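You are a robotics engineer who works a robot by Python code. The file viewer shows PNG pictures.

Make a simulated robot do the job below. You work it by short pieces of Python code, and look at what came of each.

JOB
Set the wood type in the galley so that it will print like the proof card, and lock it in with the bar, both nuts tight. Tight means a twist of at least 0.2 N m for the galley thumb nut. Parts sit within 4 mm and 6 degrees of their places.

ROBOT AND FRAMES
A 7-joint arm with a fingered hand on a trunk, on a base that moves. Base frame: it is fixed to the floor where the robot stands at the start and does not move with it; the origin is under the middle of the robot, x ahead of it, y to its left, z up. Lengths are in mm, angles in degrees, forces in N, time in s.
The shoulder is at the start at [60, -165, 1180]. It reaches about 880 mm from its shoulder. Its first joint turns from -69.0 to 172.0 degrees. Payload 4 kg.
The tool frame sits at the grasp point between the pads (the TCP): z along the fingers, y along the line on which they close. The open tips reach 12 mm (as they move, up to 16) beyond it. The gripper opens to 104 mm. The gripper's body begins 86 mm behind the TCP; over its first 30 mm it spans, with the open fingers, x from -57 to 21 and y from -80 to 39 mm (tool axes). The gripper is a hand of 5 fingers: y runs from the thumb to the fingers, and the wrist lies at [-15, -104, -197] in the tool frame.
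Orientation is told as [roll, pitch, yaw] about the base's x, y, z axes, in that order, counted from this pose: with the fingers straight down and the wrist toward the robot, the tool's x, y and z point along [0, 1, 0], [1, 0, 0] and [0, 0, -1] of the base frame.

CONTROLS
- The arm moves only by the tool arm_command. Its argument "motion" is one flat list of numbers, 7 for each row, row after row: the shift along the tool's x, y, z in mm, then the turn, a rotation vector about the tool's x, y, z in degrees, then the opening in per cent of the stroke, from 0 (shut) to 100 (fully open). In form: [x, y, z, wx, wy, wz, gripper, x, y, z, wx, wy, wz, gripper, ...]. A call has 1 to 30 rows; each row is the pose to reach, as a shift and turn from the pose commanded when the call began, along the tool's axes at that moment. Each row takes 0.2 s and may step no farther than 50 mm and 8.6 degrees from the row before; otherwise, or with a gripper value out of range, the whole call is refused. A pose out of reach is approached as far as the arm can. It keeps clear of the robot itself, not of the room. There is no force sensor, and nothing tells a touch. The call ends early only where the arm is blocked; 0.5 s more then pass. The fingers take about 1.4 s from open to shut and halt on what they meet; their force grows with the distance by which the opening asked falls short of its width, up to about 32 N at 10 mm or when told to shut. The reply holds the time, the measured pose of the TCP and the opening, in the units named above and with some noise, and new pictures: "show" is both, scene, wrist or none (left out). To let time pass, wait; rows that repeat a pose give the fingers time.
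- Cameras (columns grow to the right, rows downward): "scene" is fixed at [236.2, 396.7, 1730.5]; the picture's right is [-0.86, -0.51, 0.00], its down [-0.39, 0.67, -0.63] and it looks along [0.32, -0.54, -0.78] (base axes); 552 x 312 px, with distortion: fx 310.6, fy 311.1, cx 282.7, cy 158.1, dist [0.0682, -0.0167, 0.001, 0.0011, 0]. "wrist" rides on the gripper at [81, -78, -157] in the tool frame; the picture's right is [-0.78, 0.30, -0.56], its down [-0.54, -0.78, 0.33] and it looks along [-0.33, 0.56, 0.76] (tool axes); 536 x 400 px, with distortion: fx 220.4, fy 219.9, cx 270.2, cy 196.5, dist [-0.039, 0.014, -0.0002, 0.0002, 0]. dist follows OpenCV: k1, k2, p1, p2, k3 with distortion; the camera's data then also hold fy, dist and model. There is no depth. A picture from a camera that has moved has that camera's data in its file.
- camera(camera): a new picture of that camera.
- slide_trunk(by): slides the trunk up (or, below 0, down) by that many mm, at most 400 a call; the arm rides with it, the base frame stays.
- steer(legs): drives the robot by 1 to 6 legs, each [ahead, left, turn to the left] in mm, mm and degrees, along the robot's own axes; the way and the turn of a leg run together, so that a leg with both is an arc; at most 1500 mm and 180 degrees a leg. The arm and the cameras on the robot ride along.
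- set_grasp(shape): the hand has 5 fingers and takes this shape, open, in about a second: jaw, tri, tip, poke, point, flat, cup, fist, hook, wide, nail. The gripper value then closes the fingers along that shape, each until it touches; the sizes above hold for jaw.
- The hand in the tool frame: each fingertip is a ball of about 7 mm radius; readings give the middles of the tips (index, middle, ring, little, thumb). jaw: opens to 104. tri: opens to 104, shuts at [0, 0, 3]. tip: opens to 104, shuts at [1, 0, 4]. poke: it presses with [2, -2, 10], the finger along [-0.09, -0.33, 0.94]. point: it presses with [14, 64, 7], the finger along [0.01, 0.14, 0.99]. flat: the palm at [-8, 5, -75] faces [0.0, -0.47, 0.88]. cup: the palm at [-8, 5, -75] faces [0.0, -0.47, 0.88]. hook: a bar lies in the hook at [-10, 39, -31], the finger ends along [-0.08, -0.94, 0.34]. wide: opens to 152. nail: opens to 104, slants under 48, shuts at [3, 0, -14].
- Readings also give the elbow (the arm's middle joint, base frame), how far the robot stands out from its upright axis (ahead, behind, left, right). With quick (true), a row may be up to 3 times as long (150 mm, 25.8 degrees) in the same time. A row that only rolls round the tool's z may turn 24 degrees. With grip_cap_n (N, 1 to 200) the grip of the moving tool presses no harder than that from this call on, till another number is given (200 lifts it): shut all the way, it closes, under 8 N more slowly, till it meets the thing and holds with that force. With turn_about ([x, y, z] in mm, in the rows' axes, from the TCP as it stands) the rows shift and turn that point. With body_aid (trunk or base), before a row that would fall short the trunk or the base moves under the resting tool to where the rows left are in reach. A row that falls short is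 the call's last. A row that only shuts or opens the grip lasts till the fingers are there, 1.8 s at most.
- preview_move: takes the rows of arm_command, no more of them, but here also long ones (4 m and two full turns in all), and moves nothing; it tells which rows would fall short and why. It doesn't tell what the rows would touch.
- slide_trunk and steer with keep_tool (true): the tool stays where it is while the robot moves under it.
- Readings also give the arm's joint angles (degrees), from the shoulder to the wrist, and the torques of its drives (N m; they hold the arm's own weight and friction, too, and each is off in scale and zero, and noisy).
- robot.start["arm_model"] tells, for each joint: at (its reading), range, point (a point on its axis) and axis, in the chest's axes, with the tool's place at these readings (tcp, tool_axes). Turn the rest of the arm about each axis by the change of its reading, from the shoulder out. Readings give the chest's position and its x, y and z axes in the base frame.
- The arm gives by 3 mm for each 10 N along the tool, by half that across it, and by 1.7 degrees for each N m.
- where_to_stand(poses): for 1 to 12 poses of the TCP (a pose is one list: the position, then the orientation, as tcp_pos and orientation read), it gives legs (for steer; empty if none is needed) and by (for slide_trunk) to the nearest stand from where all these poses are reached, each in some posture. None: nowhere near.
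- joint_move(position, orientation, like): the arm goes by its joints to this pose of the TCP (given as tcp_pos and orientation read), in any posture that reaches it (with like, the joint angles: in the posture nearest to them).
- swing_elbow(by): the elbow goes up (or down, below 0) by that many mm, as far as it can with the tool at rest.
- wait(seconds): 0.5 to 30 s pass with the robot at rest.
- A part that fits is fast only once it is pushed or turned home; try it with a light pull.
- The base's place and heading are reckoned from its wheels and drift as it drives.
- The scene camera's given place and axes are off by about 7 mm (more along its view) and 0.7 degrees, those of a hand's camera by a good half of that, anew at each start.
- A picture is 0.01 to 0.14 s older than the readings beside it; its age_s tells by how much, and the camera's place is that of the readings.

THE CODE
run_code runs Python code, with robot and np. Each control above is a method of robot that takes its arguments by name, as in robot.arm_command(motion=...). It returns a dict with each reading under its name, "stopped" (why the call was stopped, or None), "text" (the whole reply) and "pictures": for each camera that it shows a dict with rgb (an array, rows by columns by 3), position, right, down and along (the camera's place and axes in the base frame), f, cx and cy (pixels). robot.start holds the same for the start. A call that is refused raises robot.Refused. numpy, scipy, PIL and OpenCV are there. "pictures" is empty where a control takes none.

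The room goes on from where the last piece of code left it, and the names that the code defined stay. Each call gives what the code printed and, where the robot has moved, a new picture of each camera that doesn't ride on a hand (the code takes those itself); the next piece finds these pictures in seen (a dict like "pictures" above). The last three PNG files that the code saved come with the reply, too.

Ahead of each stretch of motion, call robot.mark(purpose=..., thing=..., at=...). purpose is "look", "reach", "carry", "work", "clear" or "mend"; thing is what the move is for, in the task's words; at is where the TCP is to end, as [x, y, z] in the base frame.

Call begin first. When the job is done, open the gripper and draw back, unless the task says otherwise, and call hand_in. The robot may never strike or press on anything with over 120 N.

Request:
begin()

```text
The code runs in /workdir/runs/start0.
t: 0.0
tcp_pos: [303.3, -424.8, 1149.0]
orientation: [0.1, 0.0, -0.1]
gripper_width: 103.5
shape: jaw
fingertips: [[5.6, 58.7, 2.6], [-10.9, 59.3, 3.8], [-28.5, 58.9, -0.4], [-42.9, 57.6, -19.0], [0.9, -58.9, 2.0]]
joint angles: [-11.3, 68.1, 69.7, 123.8, 88.1, -113.9, 14.1]
joint torques: [3.09, 15.12, 5.14, 0.91, -0.09, 0.73, -0.25]
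elbow: [44.7, -486.9, 1071.7]
trunk travel left (down, up): [-675.0, 235.0]
robot x, y, heading: [-0.8, 0.7, 0.1]
stands out: [380.0, 240.0, 240.0, 555.0]
chest position: [0.9, -4.2, 1180.2]
chest axes: [[1.0, 0.0, -0.0006], [0.0, 1.0, 0.004], [0.0006, -0.004, 1.0]]
at 0 s; pictures: scene
```

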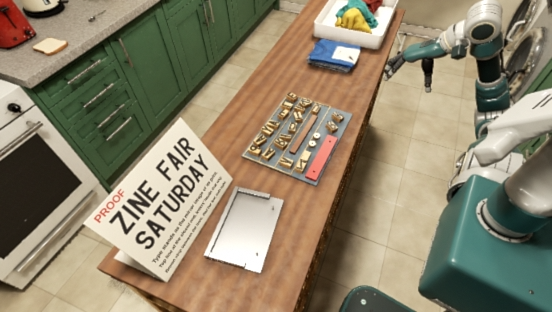

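```python
import numpy as np, cv2
from PIL import Image
print(robot.start.keys())
for k,v in robot.start.items():
    if k!='pictures': print(k, v)
p=robot.start['pictures']
for c in p: print(c,{k:v for k,v in p[c].items() if k!='rgb'})
r=robot.camera(camera='scene')
print(r['text'])
im=r['pictures']['scene']['rgb']
Image.fromarray(im).resize((1656,936),Image.LANCZOS).save('s.png')
Image.fromarray(im[70:290,80:380]).resize((1500,1100),Image.LANCZOS).save('s2.png')
r=robot.camera(camera='wrist')
Image.fromarray(r['pictures']['wrist']['rgb']).resize((1072,800),Image.LANCZOS).save('w.png')
print({k:v for k,v in r['pictures']['wrist'].items() if k!='rgb'})
```

```text
dict_keys(['stopped', 'text', 't', 'tcp_pos', 'orientation', 'gripper_width', 'shape', 'fingertips', 'joint angles', 'joint torques', 'elbow', 'trunk travel left (down, up)', 'robot x, y, heading', 'stands out', 'chest position', 'chest axes', 'pictures', 'arm_model'])
stopped None
text t: 0.0
tcp_pos: [303.3, -424.8, 1149.0]
orientation: [0.1, 0.0, -0.1]
gripper_width: 103.5
shape: jaw
fingertips: [[5.6, 58.7, 2.6], [-10.9, 59.3, 3.8], [-28.5, 58.9, -0.4], [-42.9, 57.6, -19.0], [0.9, -58.9, 2.0]]
joint angles: [-11.3, 68.1, 69.7, 123.8, 88.1, -113.9, 14.1]
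joint torques: [3.09, 15.12, 5.14, 0.91, -0.09, 0.73, -0.25]
elbow: [44.7, -486.9, 1071.7]
trunk travel left (down, up): [-675.0, 235.0]
robot x, y, heading: [-0.8, 0.7, 0.1]
stands out: [380.0, 240.0, 240.0, 555.0]
chest position: [0.9, -4.2, 1180.2]
chest axes: [[1.0, 0.0, -0.0006], [0.0, 1.0, 0.004], [0.0006, -0.004, 1.0]]
t 0.0
tcp_pos [303.3, -424.8, 1149.0]
orientation [0.1, 0.0, -0.1]
gripper_width 103.5
shape jaw
fingertips [[5.6, 58.7, 2.6], [-10.9, 59.3, 3.8], [-28.5, 58.9, -0.4], [-42.9, 57.6, -19.0], [0.9, -58.9, 2.0]]
joint angles [-11.3, 68.1, 69.7, 123.8, 88.1, -113.9, 14.1]
joint torques [3.09, 15.12, 5.14, 0.91, -0.09, 0.73, -0.25]
elbow [44.7, -486.9, 1071.7]
trunk travel left (down, up) [-675.0, 235.0]
robot x, y, heading [-0.8, 0.7, 0.1]
stands out [380.0, 240.0, 240.0, 555.0]
chest position [0.9, -4.2, 1180.2]
chest axes [[1.0, 0.0, -0.0006], [0.0, 1.0, 0.004], [0.0006, -0.004, 1.0]]
arm_model {'at': [-11.29, 68.12, 69.74, 123.78, 88.12, -113.89, 14.11], 'range': [[-66.0, 170.0], [-23.0, 147.0], [-147.0, 147.0], [2.0, 144.0], [-164.0, 164.0], [-115.0, 115.0], [-172.0, 172.0]], 'point': [[59.3, -90.3, 0.3], [59.3, -160.3, 0.6], [51.8, -255.1, -36.3], [44.7, -483.2, -106.7], [96.7, -479.1, -16.3], [197.6, -429.3, 169.9], [230.8, -429.6, 126.0]], 'axis': [[0.0, -1.0, 0.004], [-0.9808, 0.0008, 0.1952], [-0.0727, -0.9294, -0.3618], [-0.8574, -0.127, 0.4988], [0.464, 0.2288, 0.8558], [0.1947, -0.9688, 0.1535], [0.6022, -0.0055, -0.7983]], 'slides': [False, False, False, False, False, False, False], 'tcp': [302.2, -415.6, -27.3], 'tool_axes': [[-0.0001, 1.0, -0.0069], [1.0, 0.0001, 0.0005], [0.0005, -0.0069, -1.0]]}
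scene {'position': array([ 236.2,  396.7, 1730.5]), 'right': array([-0.8623, -0.5064,  0.    ]), 'down': array([-0.3932,  0.6696, -0.6301]), 'along': array([ 0.3191, -0.5433, -0.7765]), 'f': 310.6, 'cx': 282.7, 'cy': 158.1, 'fy': 311.1, 'dist': array([ 0.0682, -0.0167,  0.001 ,  0.0011,  0.    ]), 'model': 'radial', 'age_s': 0.034}
wrist {'position': array([ 225.9, -343.6, 1304.7]), 'right': array([ 0.2961, -0.7775,  0.5548]), 'down': array([-0.7771, -0.5338, -0.3334]), 'along': array([ 0.5554, -0.3324, -0.7623]), 'f': 220.4, 'cx': 270.2, 'cy': 196.5, 'fy': 219.9, 'dist': array([-0.039 ,  0.014 , -0.0002,  0.0002,  0.    ]), 'model': 'radial', 'age_s': 0.027}
taken
{'position': array([ 225.9, -343.6, 1304.7]), 'right': array([ 0.2961, -0.7775,  0.5548]), 'down': array([-0.7771, -0.5338, -0.3334]), 'along': array([ 0.5554, -0.3324, -0.7623]), 'f': 220.4, 'cx': 270.2, 'cy': 196.5, 'fy': 219.9, 'dist': array([-0.039 ,  0.014 , -0.0002,  0.0002,  0.    ]), 'model': 'radial', 'age_s': 0.027}
at 0 s; pictures: s.png, s2.png, w.png
```

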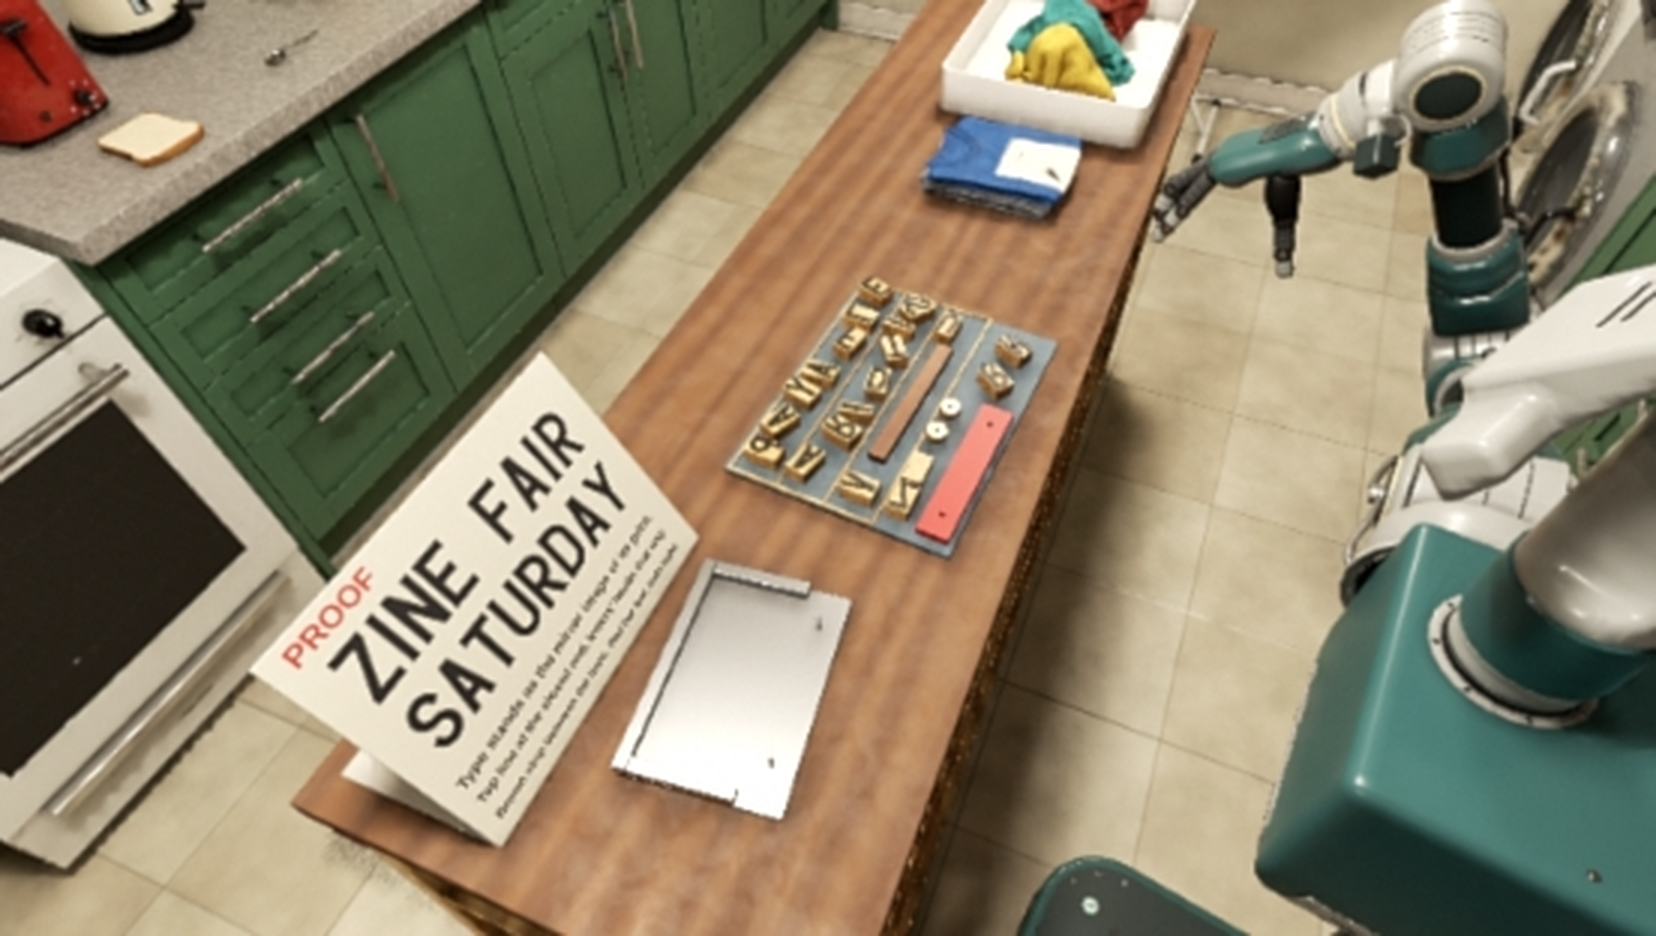

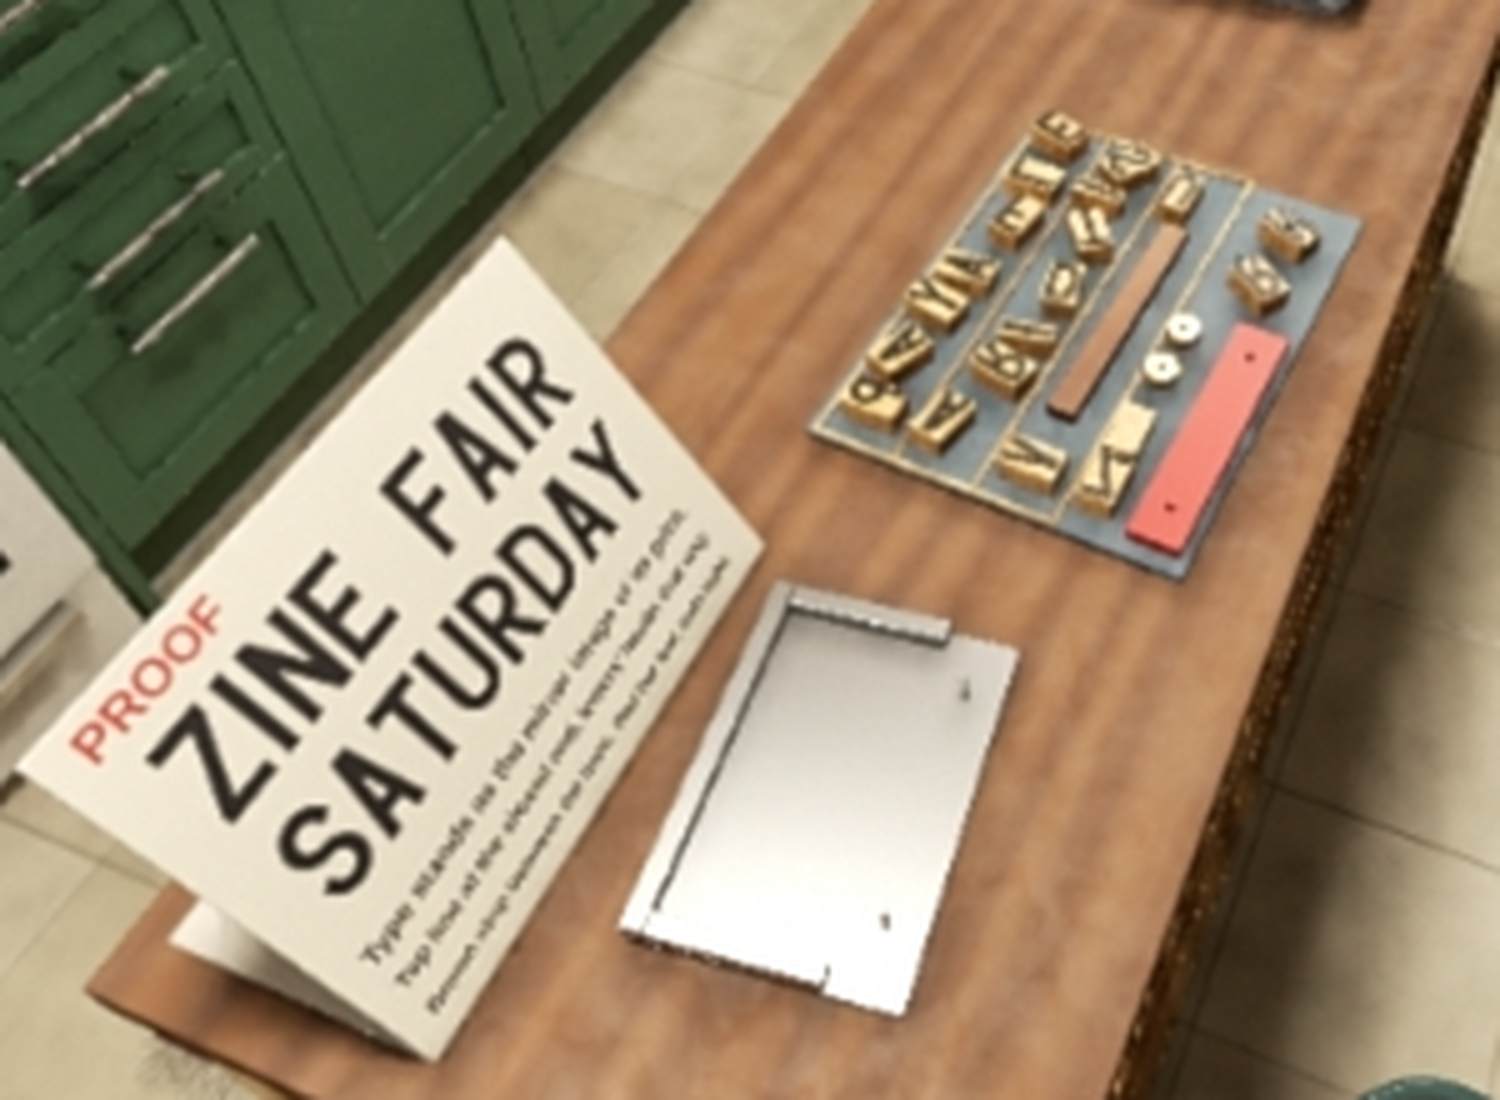

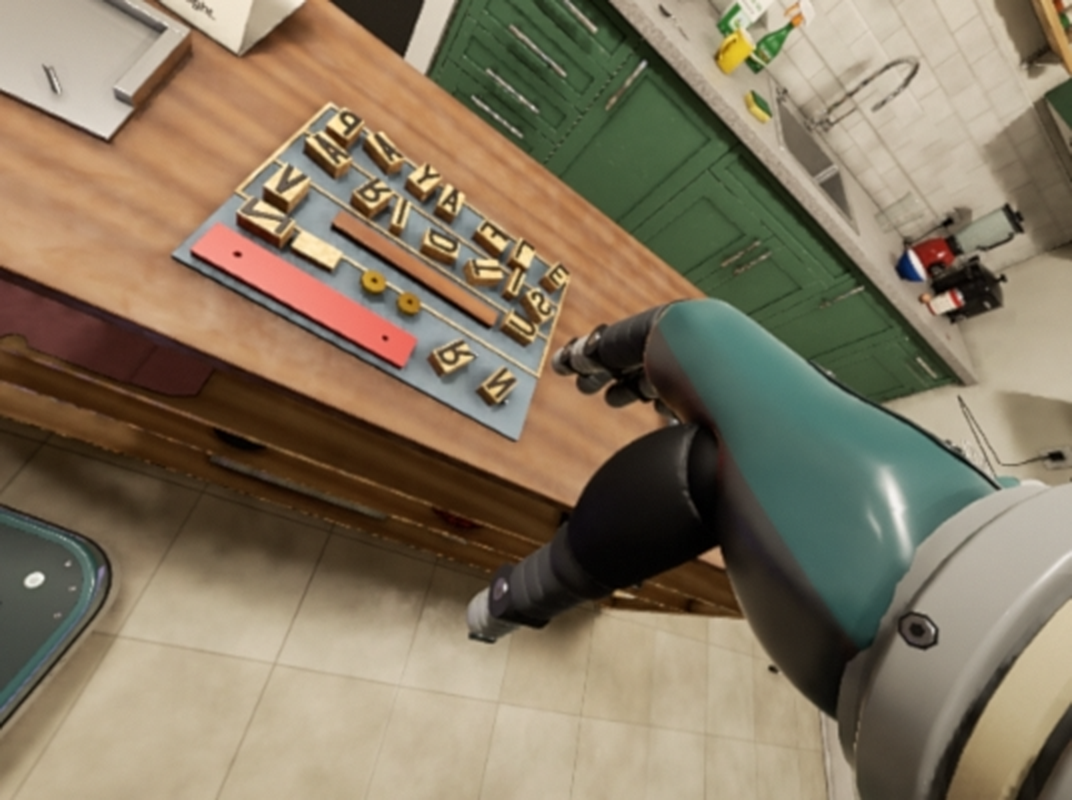

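```python
import numpy as np, cv2, pickle
from PIL import Image, ImageDraw
from scipy.spatial.transform import Rotation as Rot
def K(p): return np.array([[p['f'],0,p['cx']],[0,p['fy'],p['cy']],[0,0,1.]])
def Rc(p): return np.array([p['right'],p['down'],p['along']],float)
def proj(p,P):
    P=np.asarray(P,float); sh=P.shape[:-1]
    Q=(P.reshape(-1,3)-p['position'])@Rc(p).T
    x=Q[:,0]/Q[:,2]; y=Q[:,1]/Q[:,2]; k1,k2,p1,p2,k3=p['dist']
    r2=x*x+y*y; d=1+k1*r2+k2*r2*r2+k3*r2**3
    xd=x*d+2*p1*x*y+p2*(r2+2*x*x); yd=y*d+p1*(r2+2*y*y)+2*p2*x*y
    return np.stack([p['f']*xd+p['cx'],p['fy']*yd+p['cy']],-1).reshape(sh+(2,))
def ray(p,uv):
    uv=np.asarray(uv,float).reshape(-1,1,2)
    n=cv2.undistortPointsIter(uv,K(p),np.array(p['dist'],float),None,None,(3,50,1e-9)).reshape(-1,2)
    d=np.c_[n,np.ones(len(n))]@Rc(p)
    return d/np.linalg.norm(d,axis=1)[:,None]
def onz(p,uv,z):
    d=ray(p,uv); t=(z-p['position'][2])/d[:,2]
    return p['position']+d*t[:,None]
def tri(obs):
    A=np.zeros((3,3)); b=np.zeros(3)
    for p,uv in obs:
        d=ray(p,uv)[0]; M=np.eye(3)-np.outer(d,d); A+=M; b+=M@p['position']
    X=np.linalg.solve(A,b)
    return X,[float(np.linalg.norm(proj(p,X)-uv)) for p,uv in obs]
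def avgpic(cam,n=6):
    ps=[robot.camera(camera=cam)['pictures'][cam] for i in range(n)]
    q=dict(ps[-1]); q['rgb']=np.mean([p['rgb'].astype(np.float32) for p in ps],0)
    for k in ('position','right','down','along'): q[k]=np.mean([p[k] for p in ps],0)
    return q
def rect(p,O,U,V,w,h,s=4):
    # image x along U, image y along V, mm extents w,h
    xs=(np.arange(int(w*s))+.5)/s; ys=(np.arange(int(h*s))+.5)/s
    X,Y=np.meshgrid(xs,ys)
    P=np.asarray(O,float)+X[...,None]*np.asarray(U,float)+Y[...,None]*np.asarray(V,float)
    uv=proj(p,P).astype(np.float32)
    return np.clip(cv2.remap(np.asarray(p['rgb'],np.float32),uv[...,0],uv[...,1],cv2.INTER_CUBIC),0,255).astype(np.uint8)
def top(p,x0,x1,y0,y1,z,s=4,grid=20):
    # robot's view: up = +x, left = +y
    im=rect(p,[x1,y1,z],[0,-1,0],[-1,0,0],y1-y0,x1-x0,s)
    I=Image.fromarray(im); d=ImageDraw.Draw(I)
    if grid:
        for x in range(int(np.ceil(x0/grid))*grid,int(x1)+1,grid):
            d.line([(0,(x1-x)*s),(8,(x1-x)*s)],fill=(0,255,255)); d.text((10,(x1-x)*s-5),str(x),fill=(0,255,255))
        for y in range(int(np.ceil(y0/grid))*grid,int(y1)+1,grid):
            d.line([((y1-y)*s,0),((y1-y)*s,8)],fill=(0,255,255)); d.text(((y1-y)*s-10,10),str(y),fill=(0,255,255))
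    return I
def crop(p,u0,v0,u1,v1,s=6):
    im=np.clip(np.asarray(p['rgb'],np.float32),0,255)
    im=cv2.resize(im[v0:v1,u0:u1],None,fx=s,fy=s,interpolation=cv2.INTER_CUBIC)
    I=Image.fromarray(np.clip(im,0,255).astype(np.uint8)); d=ImageDraw.Draw(I)
    for u in range((u0//10+1)*10,u1,10):
        d.line([((u-u0+.5)*s,0),((u-u0+.5)*s,6)],fill=(0,255,255)); d.text(((u-u0+.5)*s-8,8),str(u),fill=(0,255,255))
    for v in range((v0//10+1)*10,v1,10):
        d.line([(0,(v-v0+.5)*s),(6,(v-v0+.5)*s)],fill=(0,255,255)); d.text((8,(v-v0+.5)*s-5),str(v),fill=(0,255,255))
    return I
S0=avgpic('scene',10); W0=avgpic('wrist',10)
def s3(u,v): return np.array([(u+.5)/3-.5,(v+.5)/3-.5])
def w2(u,v): return np.array([(u+.5)/2-.5,(v+.5)/2-.5])
for n,a,b in [('tray near left',s3(949,557),w2(173,256)),('tray near right',s3(1057,340),w2(517,440)),('tray far left',s3(727,466),w2(331,103)),('hole1',s3(941,514),w2(238,254)),('hole2',s3(990,425),w2(385,338)),('galley near right',s3(851,600),w2(109,139)),('card',s3(698,538),w2(240,54)),('nut1',s3(937,430),w2(373,280)),('nut2',s3(950,407),w2(408,301))]:
    print(n,tri([(S0,a),(W0,b)]))
src=np.float32([s3(251,668),s3(541,352),s3(698,538),s3(500,846)])
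dst=np.float32([[0,0],[1400,0],[1400,900],[0,900]])
H=cv2.getPerspectiveTransform(src,dst)
Image.fromarray(np.clip(cv2.warpPerspective(S0['rgb'],H,(1400,900),flags=cv2.INTER_LANCZOS4),0,255).astype(np.uint8)).save('card.png')
```

```text
tray near left (array([ 433.06605305, -154.6095364 ,  879.92817009]), [0.008937090640155635, 0.0214866207322966])
tray near right (array([ 457.66320181, -518.28246647,  893.19299843]), [1.0688943755975795, 1.8452157967842644])
tray far left (array([ 713.30602441, -133.12348425,  885.38525913]), [0.33044018951811555, 0.4844206928628065])
hole1 (array([ 462.59732378, -192.29776502,  893.95830238]), [0.20710493080930864, 0.40476346855687007])
hole2 (array([ 471.06746291, -338.66343581,  896.85294752]), [0.30015757373471336, 0.5451472754730811])
galley near right (array([497.95888637, -52.97526667, 879.95588086]), [0.02163189982226556, 0.060201746709072745])
card (array([687.799524  , -37.79756373, 877.84130527]), [0.3837165338127588, 0.572459887951677])
nut1 (array([ 520.72957781, -296.20814644,  900.17690384]), [0.41392921352982215, 0.7198130976527601])
nut2 (array([ 523.64499744, -336.60910556,  901.02192695]), [0.47816039499631885, 0.819807428312186])
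at 0 s; pictures: card.png
```

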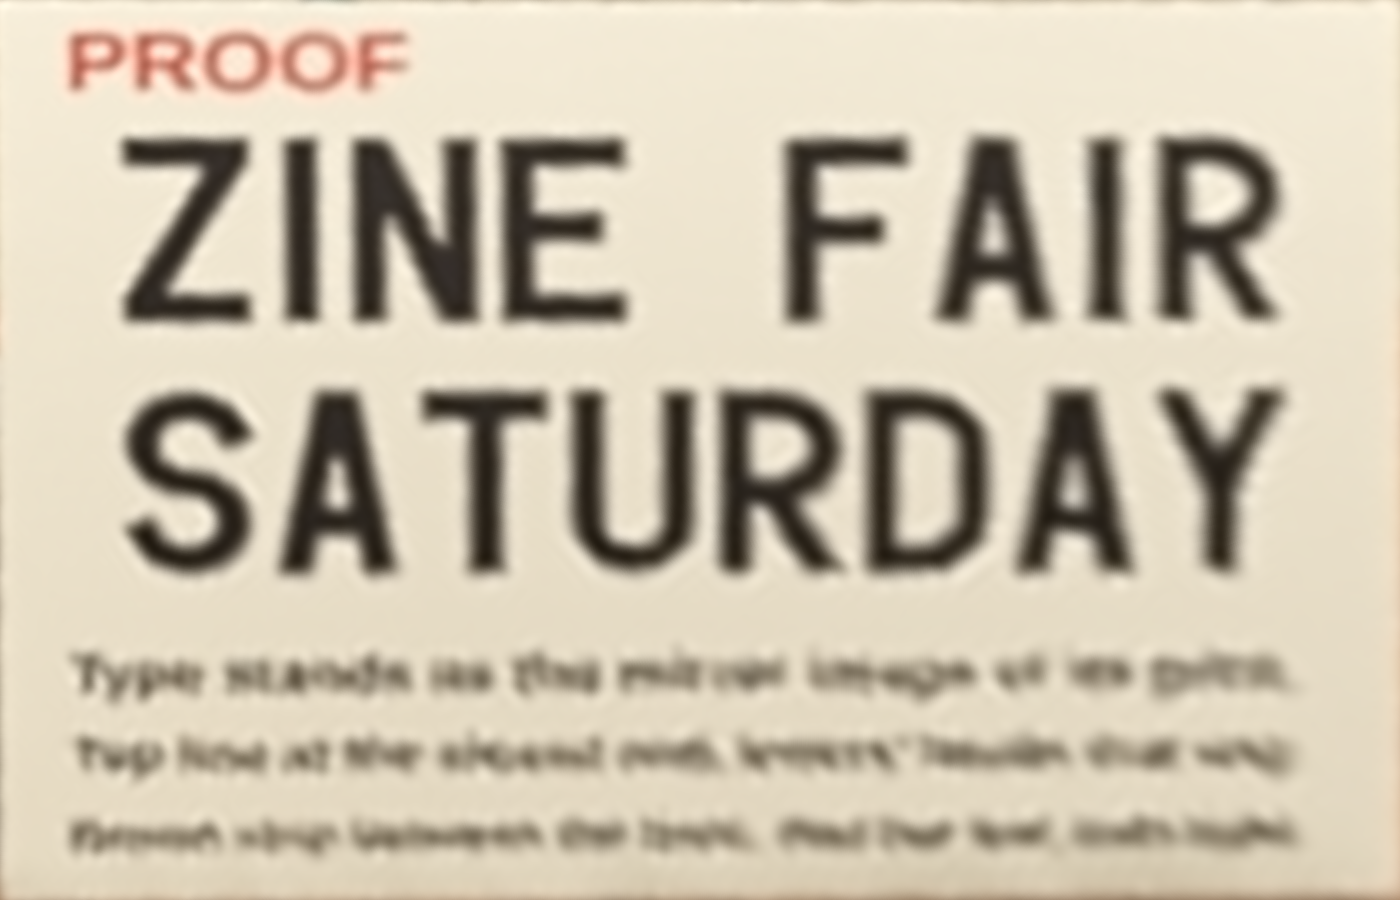

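```python
top(S0,400,760,-540,-100,905,3).save('a.png')
top(W0,400,760,-540,-100,905,3).save('b.png')
top(S0,400,760,-100,300,885,3).save('c.png')
```

```text
at 0 s; pictures: a.png, b.png, c.png
```

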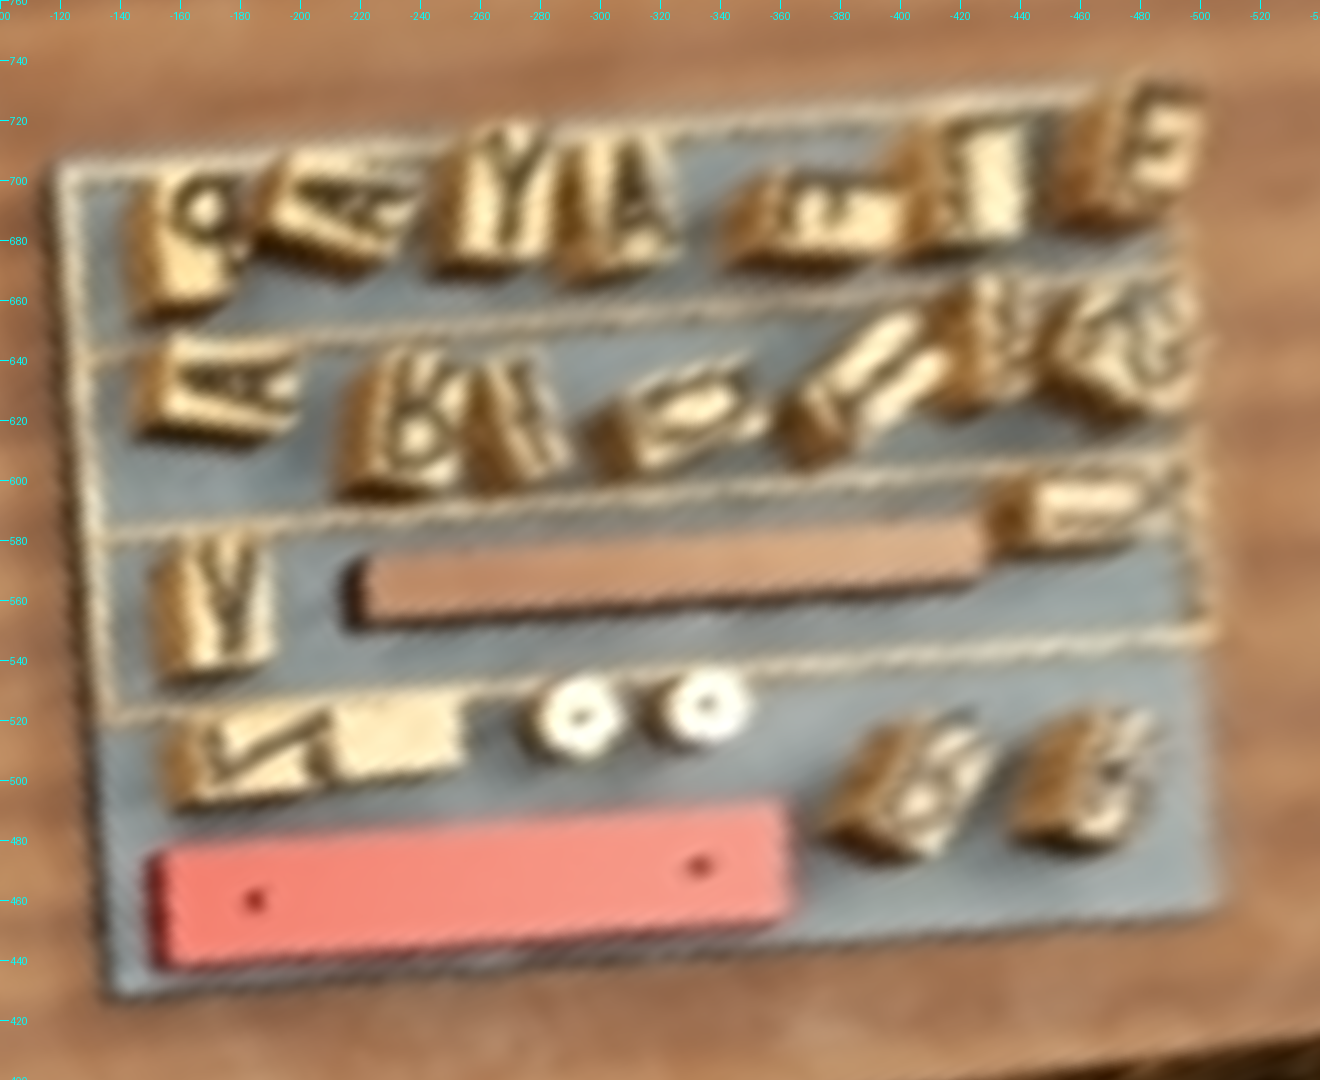

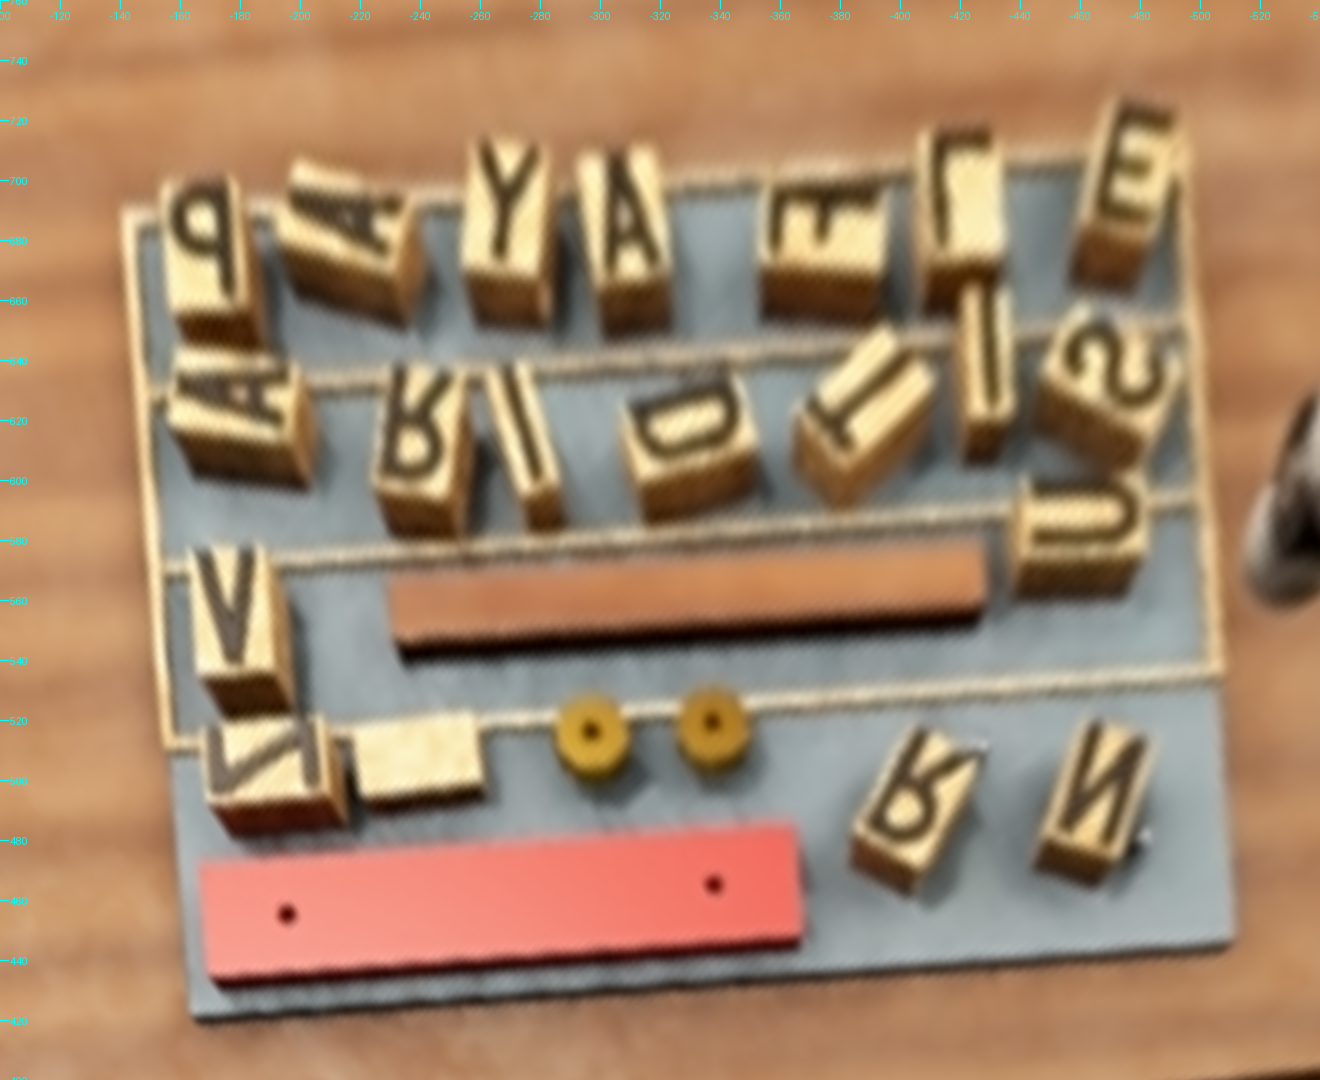

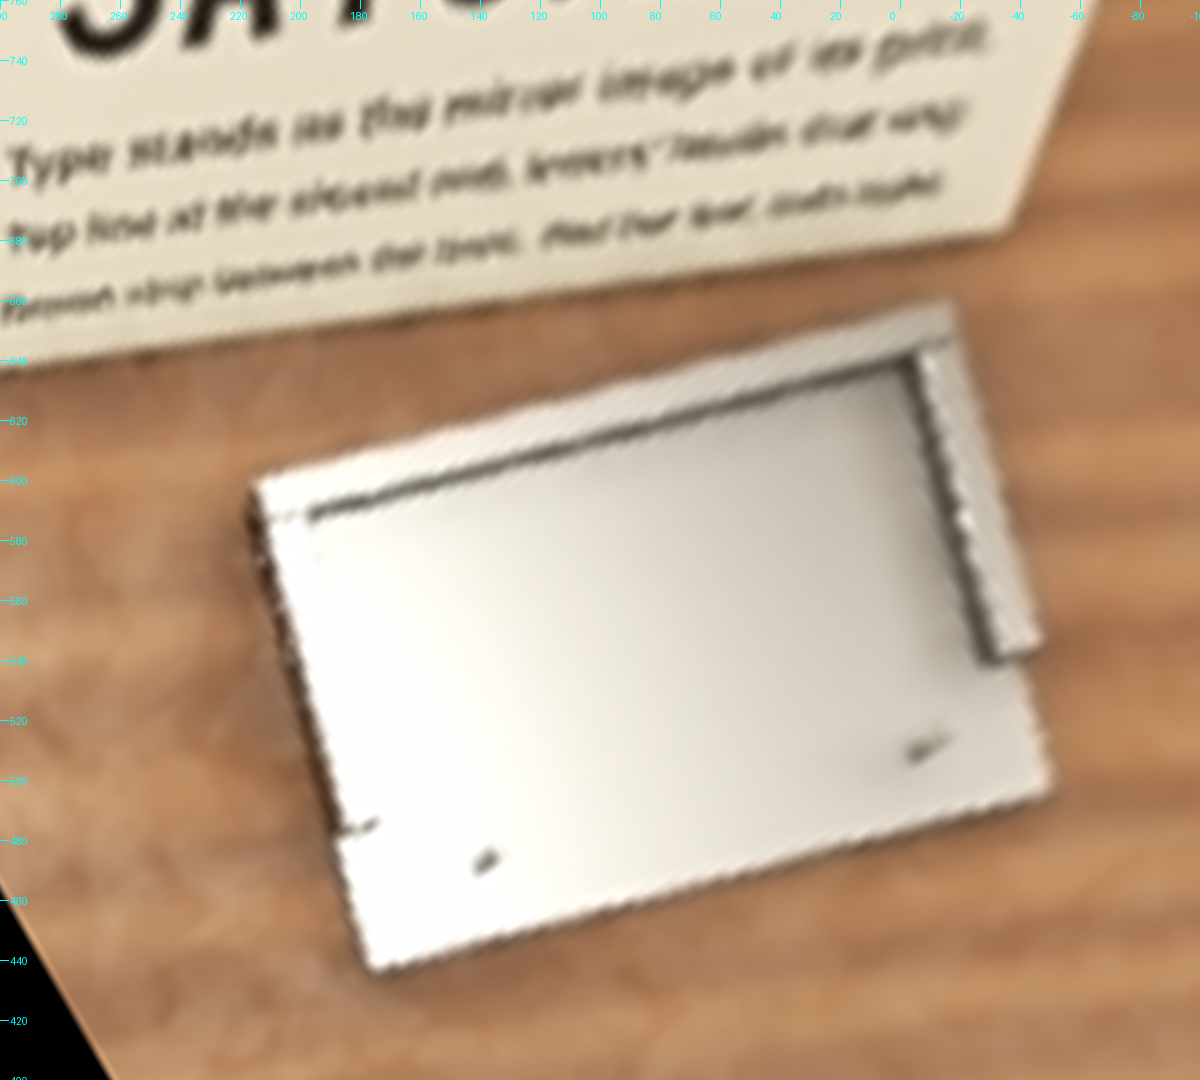

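```python
from scipy.optimize import least_squares
AM=robot.start['arm_model']
Q0=np.array(AM['at']); PT=np.array(AM['point']); AX=np.array(AM['axis']); AX/=np.linalg.norm(AX,axis=1)[:,None]
RNG=np.array(AM['range']); TCP0=np.array(AM['tcp']); TA0=np.array(AM['tool_axes']).T
RB=np.array([[0,1,0],[1,0,0],[0,0,-1.]]).T
def ori2R(o): return Rot.from_euler('xyz',o,degrees=True).as_matrix()@RB
def R2ori(R): return Rot.from_matrix(R@RB.T).as_euler('xyz',degrees=True)
def rod(a,t):
    Kx=np.array([[0,-a[2],a[1]],[a[2],0,-a[0]],[-a[1],a[0],0]]); return np.eye(3)+np.sin(t)*Kx+(1-np.cos(t))*Kx@Kx
def fk(q,chest=(0,0,1180),full=False):
    R=np.eye(3); t=np.zeros(3); pts=[];axs=[]
    for i in range(7):
        pts.append(R@PT[i]+t+chest); axs.append(R@AX[i])
        Ri=rod(AX[i],np.radians(q[i]-Q0[i])); ti=PT[i]-Ri@PT[i]
        t=R@ti+t; R=R@Ri
    if full: return R@TCP0+t+chest,R@TA0,np.array(pts),np.array(axs)
    return R@TCP0+t+chest,R@TA0
def ik(P,R,chest,q0,m=3):
    def f(q):
        p,r=fk(q,chest); return np.r_[p-P,200*Rot.from_matrix(r@R.T).as_rotvec(),0.003*(q-q0)]
    lo=RNG[:,0]+m; hi=RNG[:,1]-m
    s=least_squares(f,np.clip(q0,lo+.01,hi-.01),bounds=(lo,hi),max_nfev=60)
    return s.x,np.linalg.norm(s.fun[:6])
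print(fk(Q0,full=True))
print(np.linalg.norm(PT[3]-PT[1]),np.linalg.norm(PT[5]-PT[3]),np.linalg.norm(PT[6]-PT[5]))
print('base edge',onz(S0,[s3(1070,860),s3(1022,930),s3(1130,870)],300), onz(S0,[s3(1070,860),s3(1022,930)],200))
print('table edge',onz(S0,[s3(885,930),s3(1000,620),s3(1130,270),s3(1213,32)],880))
print('card top',tri([(S0,s3(698,538)),(W0,w2(240,54))]))
pcs={'Z':(510,-190,93),'I1':(620,-275,15),'N':(503,-467,-17),'E':(708,-478,165),'sp':(508,-238,93),'F':(688,-375,92),'A1':(692,-215,72),'I2':(645,-428,2),'R1':(620,-240,175),'S':(640,-470,55),'A2':(692,-308,5),'T':(628,-390,135),'U':(590,-460,92),'R2':(498,-408,152),'D':(622,-328,108),'A3':(632,-178,85),'Y':(692,-267,-3)}
for k,(x,y,h) in pcs.items():
    r=robot.where_to_stand(poses=[[x,y,905,0,0,h],[x,y,960,0,0,h]])
    print(k,r['text'].replace('\n',' | ') if isinstance(r,dict) else r)
```

```text
(array([ 302.2, -415.6, 1152.7]), array([[-1.0e-04,  1.0e+00,  5.0e-04],
       [ 1.0e+00,  1.0e-04, -6.9e-03],
       [-6.9e-03,  5.0e-04, -1.0e+00]]), array([[  59.3,  -90.3, 1180.3],
       [  59.3, -160.3, 1180.6],
       [  51.8, -255.1, 1143.7],
       [  44.7, -483.2, 1073.3],
       [  96.7, -479.1, 1163.7],
       [ 197.6, -429.3, 1349.9],
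       [ 230.8, -429.6, 1306. ]]), array([[ 0.00000000e+00, -9.99992000e-01,  3.99996800e-03],
       [-9.80764536e-01,  7.99971074e-04,  1.95192942e-01],
       [-7.27011309e-02, -9.29414457e-01, -3.61805628e-01],
       [-8.57372050e-01, -1.26995860e-01,  4.98783740e-01],
       [ 4.63990934e-01,  2.28795529e-01,  8.55783278e-01],
       [ 1.94695738e-01, -9.68778794e-01,  1.53496640e-01],
       [ 6.02212653e-01, -5.50011556e-03, -7.98316773e-01]]))
340.57430907219054 320.61063613049396 55.041257253082456
base edge [[ 178.64153835 -143.47271958  300.        ]
 [ 201.84852051  -21.60595468  300.        ]
 [  99.46472604 -175.35271163  300.        ]] [[ 174.61787798 -181.23383245  200.        ]
 [ 199.44715879  -50.84789489  200.        ]]
table edge [[  313.58993502   206.326747     880.        ]
 [  352.38409439  -110.99586578   880.        ]
 [  432.38043642  -721.8890594    880.        ]
 [  540.24865616 -1446.34562729   880.        ]]
card top (array([687.799524  , -37.79756373, 877.84130527]), [0.3837165338127588, 0.572459887951677])
Z legs: [] | by: 0.0
I1 legs: [] | by: 0.0
N legs: [] | by: 0.0
E legs: [[150.0, -450.0, 0.0], [0.0, 0.0, 30.0]] | by: 0.0
sp legs: [] | by: 0.0
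F legs: [[75.0, -225.0, 0.0], [0.0, 0.0, 30.0]] | by: 0.0
A1 legs: [[75.0, -75.0, 0.0], [0.0, 0.0, 15.0]] | by: 0.0
I2 legs: [[75.0, 0.0, 0.0]] | by: 0.0
R1 legs: [[75.0, -75.0, 0.0], [0.0, 0.0, 30.0]] | by: 0.0
S legs: [[75.0, -150.0, 0.0]] | by: 0.0
A2 legs: [[75.0, 0.0, 0.0]] | by: 0.0
T legs: [[75.0, -225.0, 0.0], [0.0, 0.0, 30.0]] | by: 0.0
U legs: [[75.0, -225.0, 0.0]] | by: 0.0
R2 legs: [[75.0, -75.0, 0.0]] | by: 0.0
D legs: [[75.0, -150.0, 0.0], [0.0, 0.0, 15.0]] | by: 0.0
A3 legs: [[75.0, 0.0, 0.0]] | by: 0.0
Y legs: [[75.0, 0.0, 0.0]] | by: 0.0
at 0 s; pictures: scene
```

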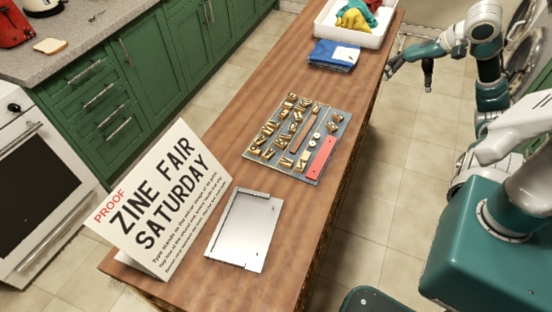

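```python
import time
def Rz(a): return Rot.from_euler('z',a,degrees=True).as_matrix()
def jac_ik(P,R,q0,cz=1180,m=3,it=60):
    q=np.array(q0,float); lo=RNG[:,0]+m; hi=RNG[:,1]-m; q=np.clip(q,lo,hi)
    for i in range(it):
        p,r,pts,axs=fk(q,np.array([0,0,cz]),True)
        E=R@r.T; w=cv2.Rodrigues(E)[0].ravel()
        e=np.r_[P-p,200*w]; n=np.linalg.norm(e)
        if n<0.3: break
        J=np.vstack([np.cross(axs,p-pts).T,200*axs.T])
        free=np.ones(7,bool)
        for _ in range(3):
            Jf=J*free; dq=Jf.T@np.linalg.solve(Jf@Jf.T+100*np.eye(6),e*min(1,80/n))
            bad=((q<=lo+1e-6)&(dq<0))|((q>=hi-1e-6)&(dq>0))
            if not bad.any(): break
            free&=~bad
        q=np.clip(q+np.degrees(dq),lo,hi)
    return q,n
rng=np.random.default_rng(0)
def reach(P,yaw,stand,cz,seeds,tilt=(0,0)):
    Rb=Rz(stand[2]); Pl=Rb.T@(np.array(P,float)-[stand[0],stand[1],0]); Rl=Rb.T@ori2R([tilt[0],tilt[1],yaw])
    best=(None,1e9)
    for s in seeds:
        q,n=jac_ik(Pl,Rl,s,cz)
        if n<best[1]: best=(q,n)
        if n<0.5: break
    return best
seeds=[Q0,np.array([40,60,60,70,60,-80,30.]),np.array([60,80,80,50,90,-90,-90.]),np.array([60,80,80,50,90,-90,100.])]
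t=time.time()
for stand in [(0,0,0),(85,-150,7),(95,-250,7),(105,-350,7)]:
  for cz in (1180,1300,1400):
    out=[]
    for k,(x,y,h) in pcs.items():
        q,n=reach([x,y,905],h,stand,cz,seeds)
        if n>0.5: out.append(f'{k}:{n:.0f}')
    for k,(x,y,h) in {'gl':(570,185,15),'gr':(618,0,15),'gl2':(510,165,15)}.items():
        q,n=reach([x,y,905],h,stand,cz,seeds)
        if n>0.5: out.append(f'{k}:{n:.0f}')
    print(stand,cz,out)
print(time.time()-t)
print(tri([(S0,s3(1090,905)),(W0,w2(34,580))]))
```

```text
(0, 0, 0) 1180 ['E:166', 'F:102', 'R1:12', 'S:9', 'T:69', 'U:90', 'D:5']
(0, 0, 0) 1300 ['E:135', 'F:126', 'A1:3', 'R1:27', 'S:141', 'T:133', 'U:114', 'D:37']
(0, 0, 0) 1400 ['E:158', 'F:270', 'A1:102', 'R1:49', 'S:141', 'T:104', 'U:238', 'R2:14', 'D:137', 'A3:1']
(85, -150, 7) 1180 ['E:16', 'R1:2']
(85, -150, 7) 1300 ['E:31']
(85, -150, 7) 1400 ['E:53']
(95, -250, 7) 1180 ['N:12', 'gl:118', 'gl2:77']
(95, -250, 7) 1300 ['E:9', 'gl:155', 'gl2:105']
(95, -250, 7) 1400 ['E:51', 'gl:118', 'gl2:145']
(105, -350, 7) 1180 ['N:18', 'gl:294', 'gl2:270']
(105, -350, 7) 1300 ['gl:337', 'gl2:285']
(105, -350, 7) 1400 ['E:38', 'R1:45', 'gl:329', 'gr:19', 'gl2:329']
7.430835962295532
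(array([ 133.96823776, -110.07107058,  273.3790931 ]), [0.9496587851453311, 1.6934686562416756])
at 0 s; pictures: none, as the robot has not moved
```

```python
a=top(S0,-300,600,-600,400,273,0.8,100); b=top(W0,-300,600,-600,400,273,0.8,100)
I=Image.new('RGB',(a.width*2,a.height)); I.paste(a,(0,0)); I.paste(b,(a.width,0)); I.save('a.png')
Image.fromarray(np.clip(W0['rgb']*1.6,0,255).astype(np.uint8)).resize((1608,1200),Image.LANCZOS).save('b.png')
print('table edge wrist',onz(W0,[w2(0,268),w2(300,392),w2(570,508)],880))
print('foot',onz(W0,[w2(0,398),w2(200,470),w2(400,545)],0))
t=time.time()
for stand in [(x,y,h) for h in (7,17,27,37) for (x,y) in [(75,-125),(82,-175),(88,-225),(95,-275)]]:
  for cz in (1230,):
    out=[]
    for k,(x,y,h) in pcs.items():
        q,n=reach([x,y,905],h,stand,cz,seeds)
        if n>0.5: out.append(f'{k}:{n:.0f}')
    for k,(x,y,h) in {'gl':(570,185,15),'gr':(618,0,15),'gl2':(510,165,15)}.items():
        q,n=reach([x,y,905],h,stand,cz,seeds)
        if n>0.5: out.append(f'{k}:{n:.0f}')
    print(stand,cz,out)
```

```text
table edge wrist [[ 353.41905225  -93.25936916  880.        ]
 [ 382.78613947 -304.21642269  880.        ]
 [ 420.36755228 -617.05687024  880.        ]]
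foot [[ 380.24377665  228.45537667    0.        ]
 [ 416.2047697  -150.48582553    0.        ]
 [ 460.39533805 -673.42546841    0.        ]]
(75, -125, 7) 1230 ['E:34']
(82, -175, 7) 1230 ['E:18']
(88, -225, 7) 1230 ['E:5', 'gl:36', 'gl2:22']
(95, -275, 7) 1230 ['gl:188', 'gl2:132']
(75, -125, 17) 1230 ['E:17']
(82, -175, 17) 1230 ['E:5']
(88, -225, 17) 1230 []
(95, -275, 17) 1230 ['N:15', 'gl:54', 'gl2:1']
(75, -125, 27) 1230 ['E:11']
(82, -175, 27) 1230 []
(88, -225, 27) 1230 ['N:7']
(95, -275, 27) 1230 ['N:27']
(75, -125, 37) 1230 ['E:3']
(82, -175, 37) 1230 []
(88, -225, 37) 1230 ['N:8']
(95, -275, 37) 1230 ['N:32']
at 0 s; pictures: a.png, b.png
```

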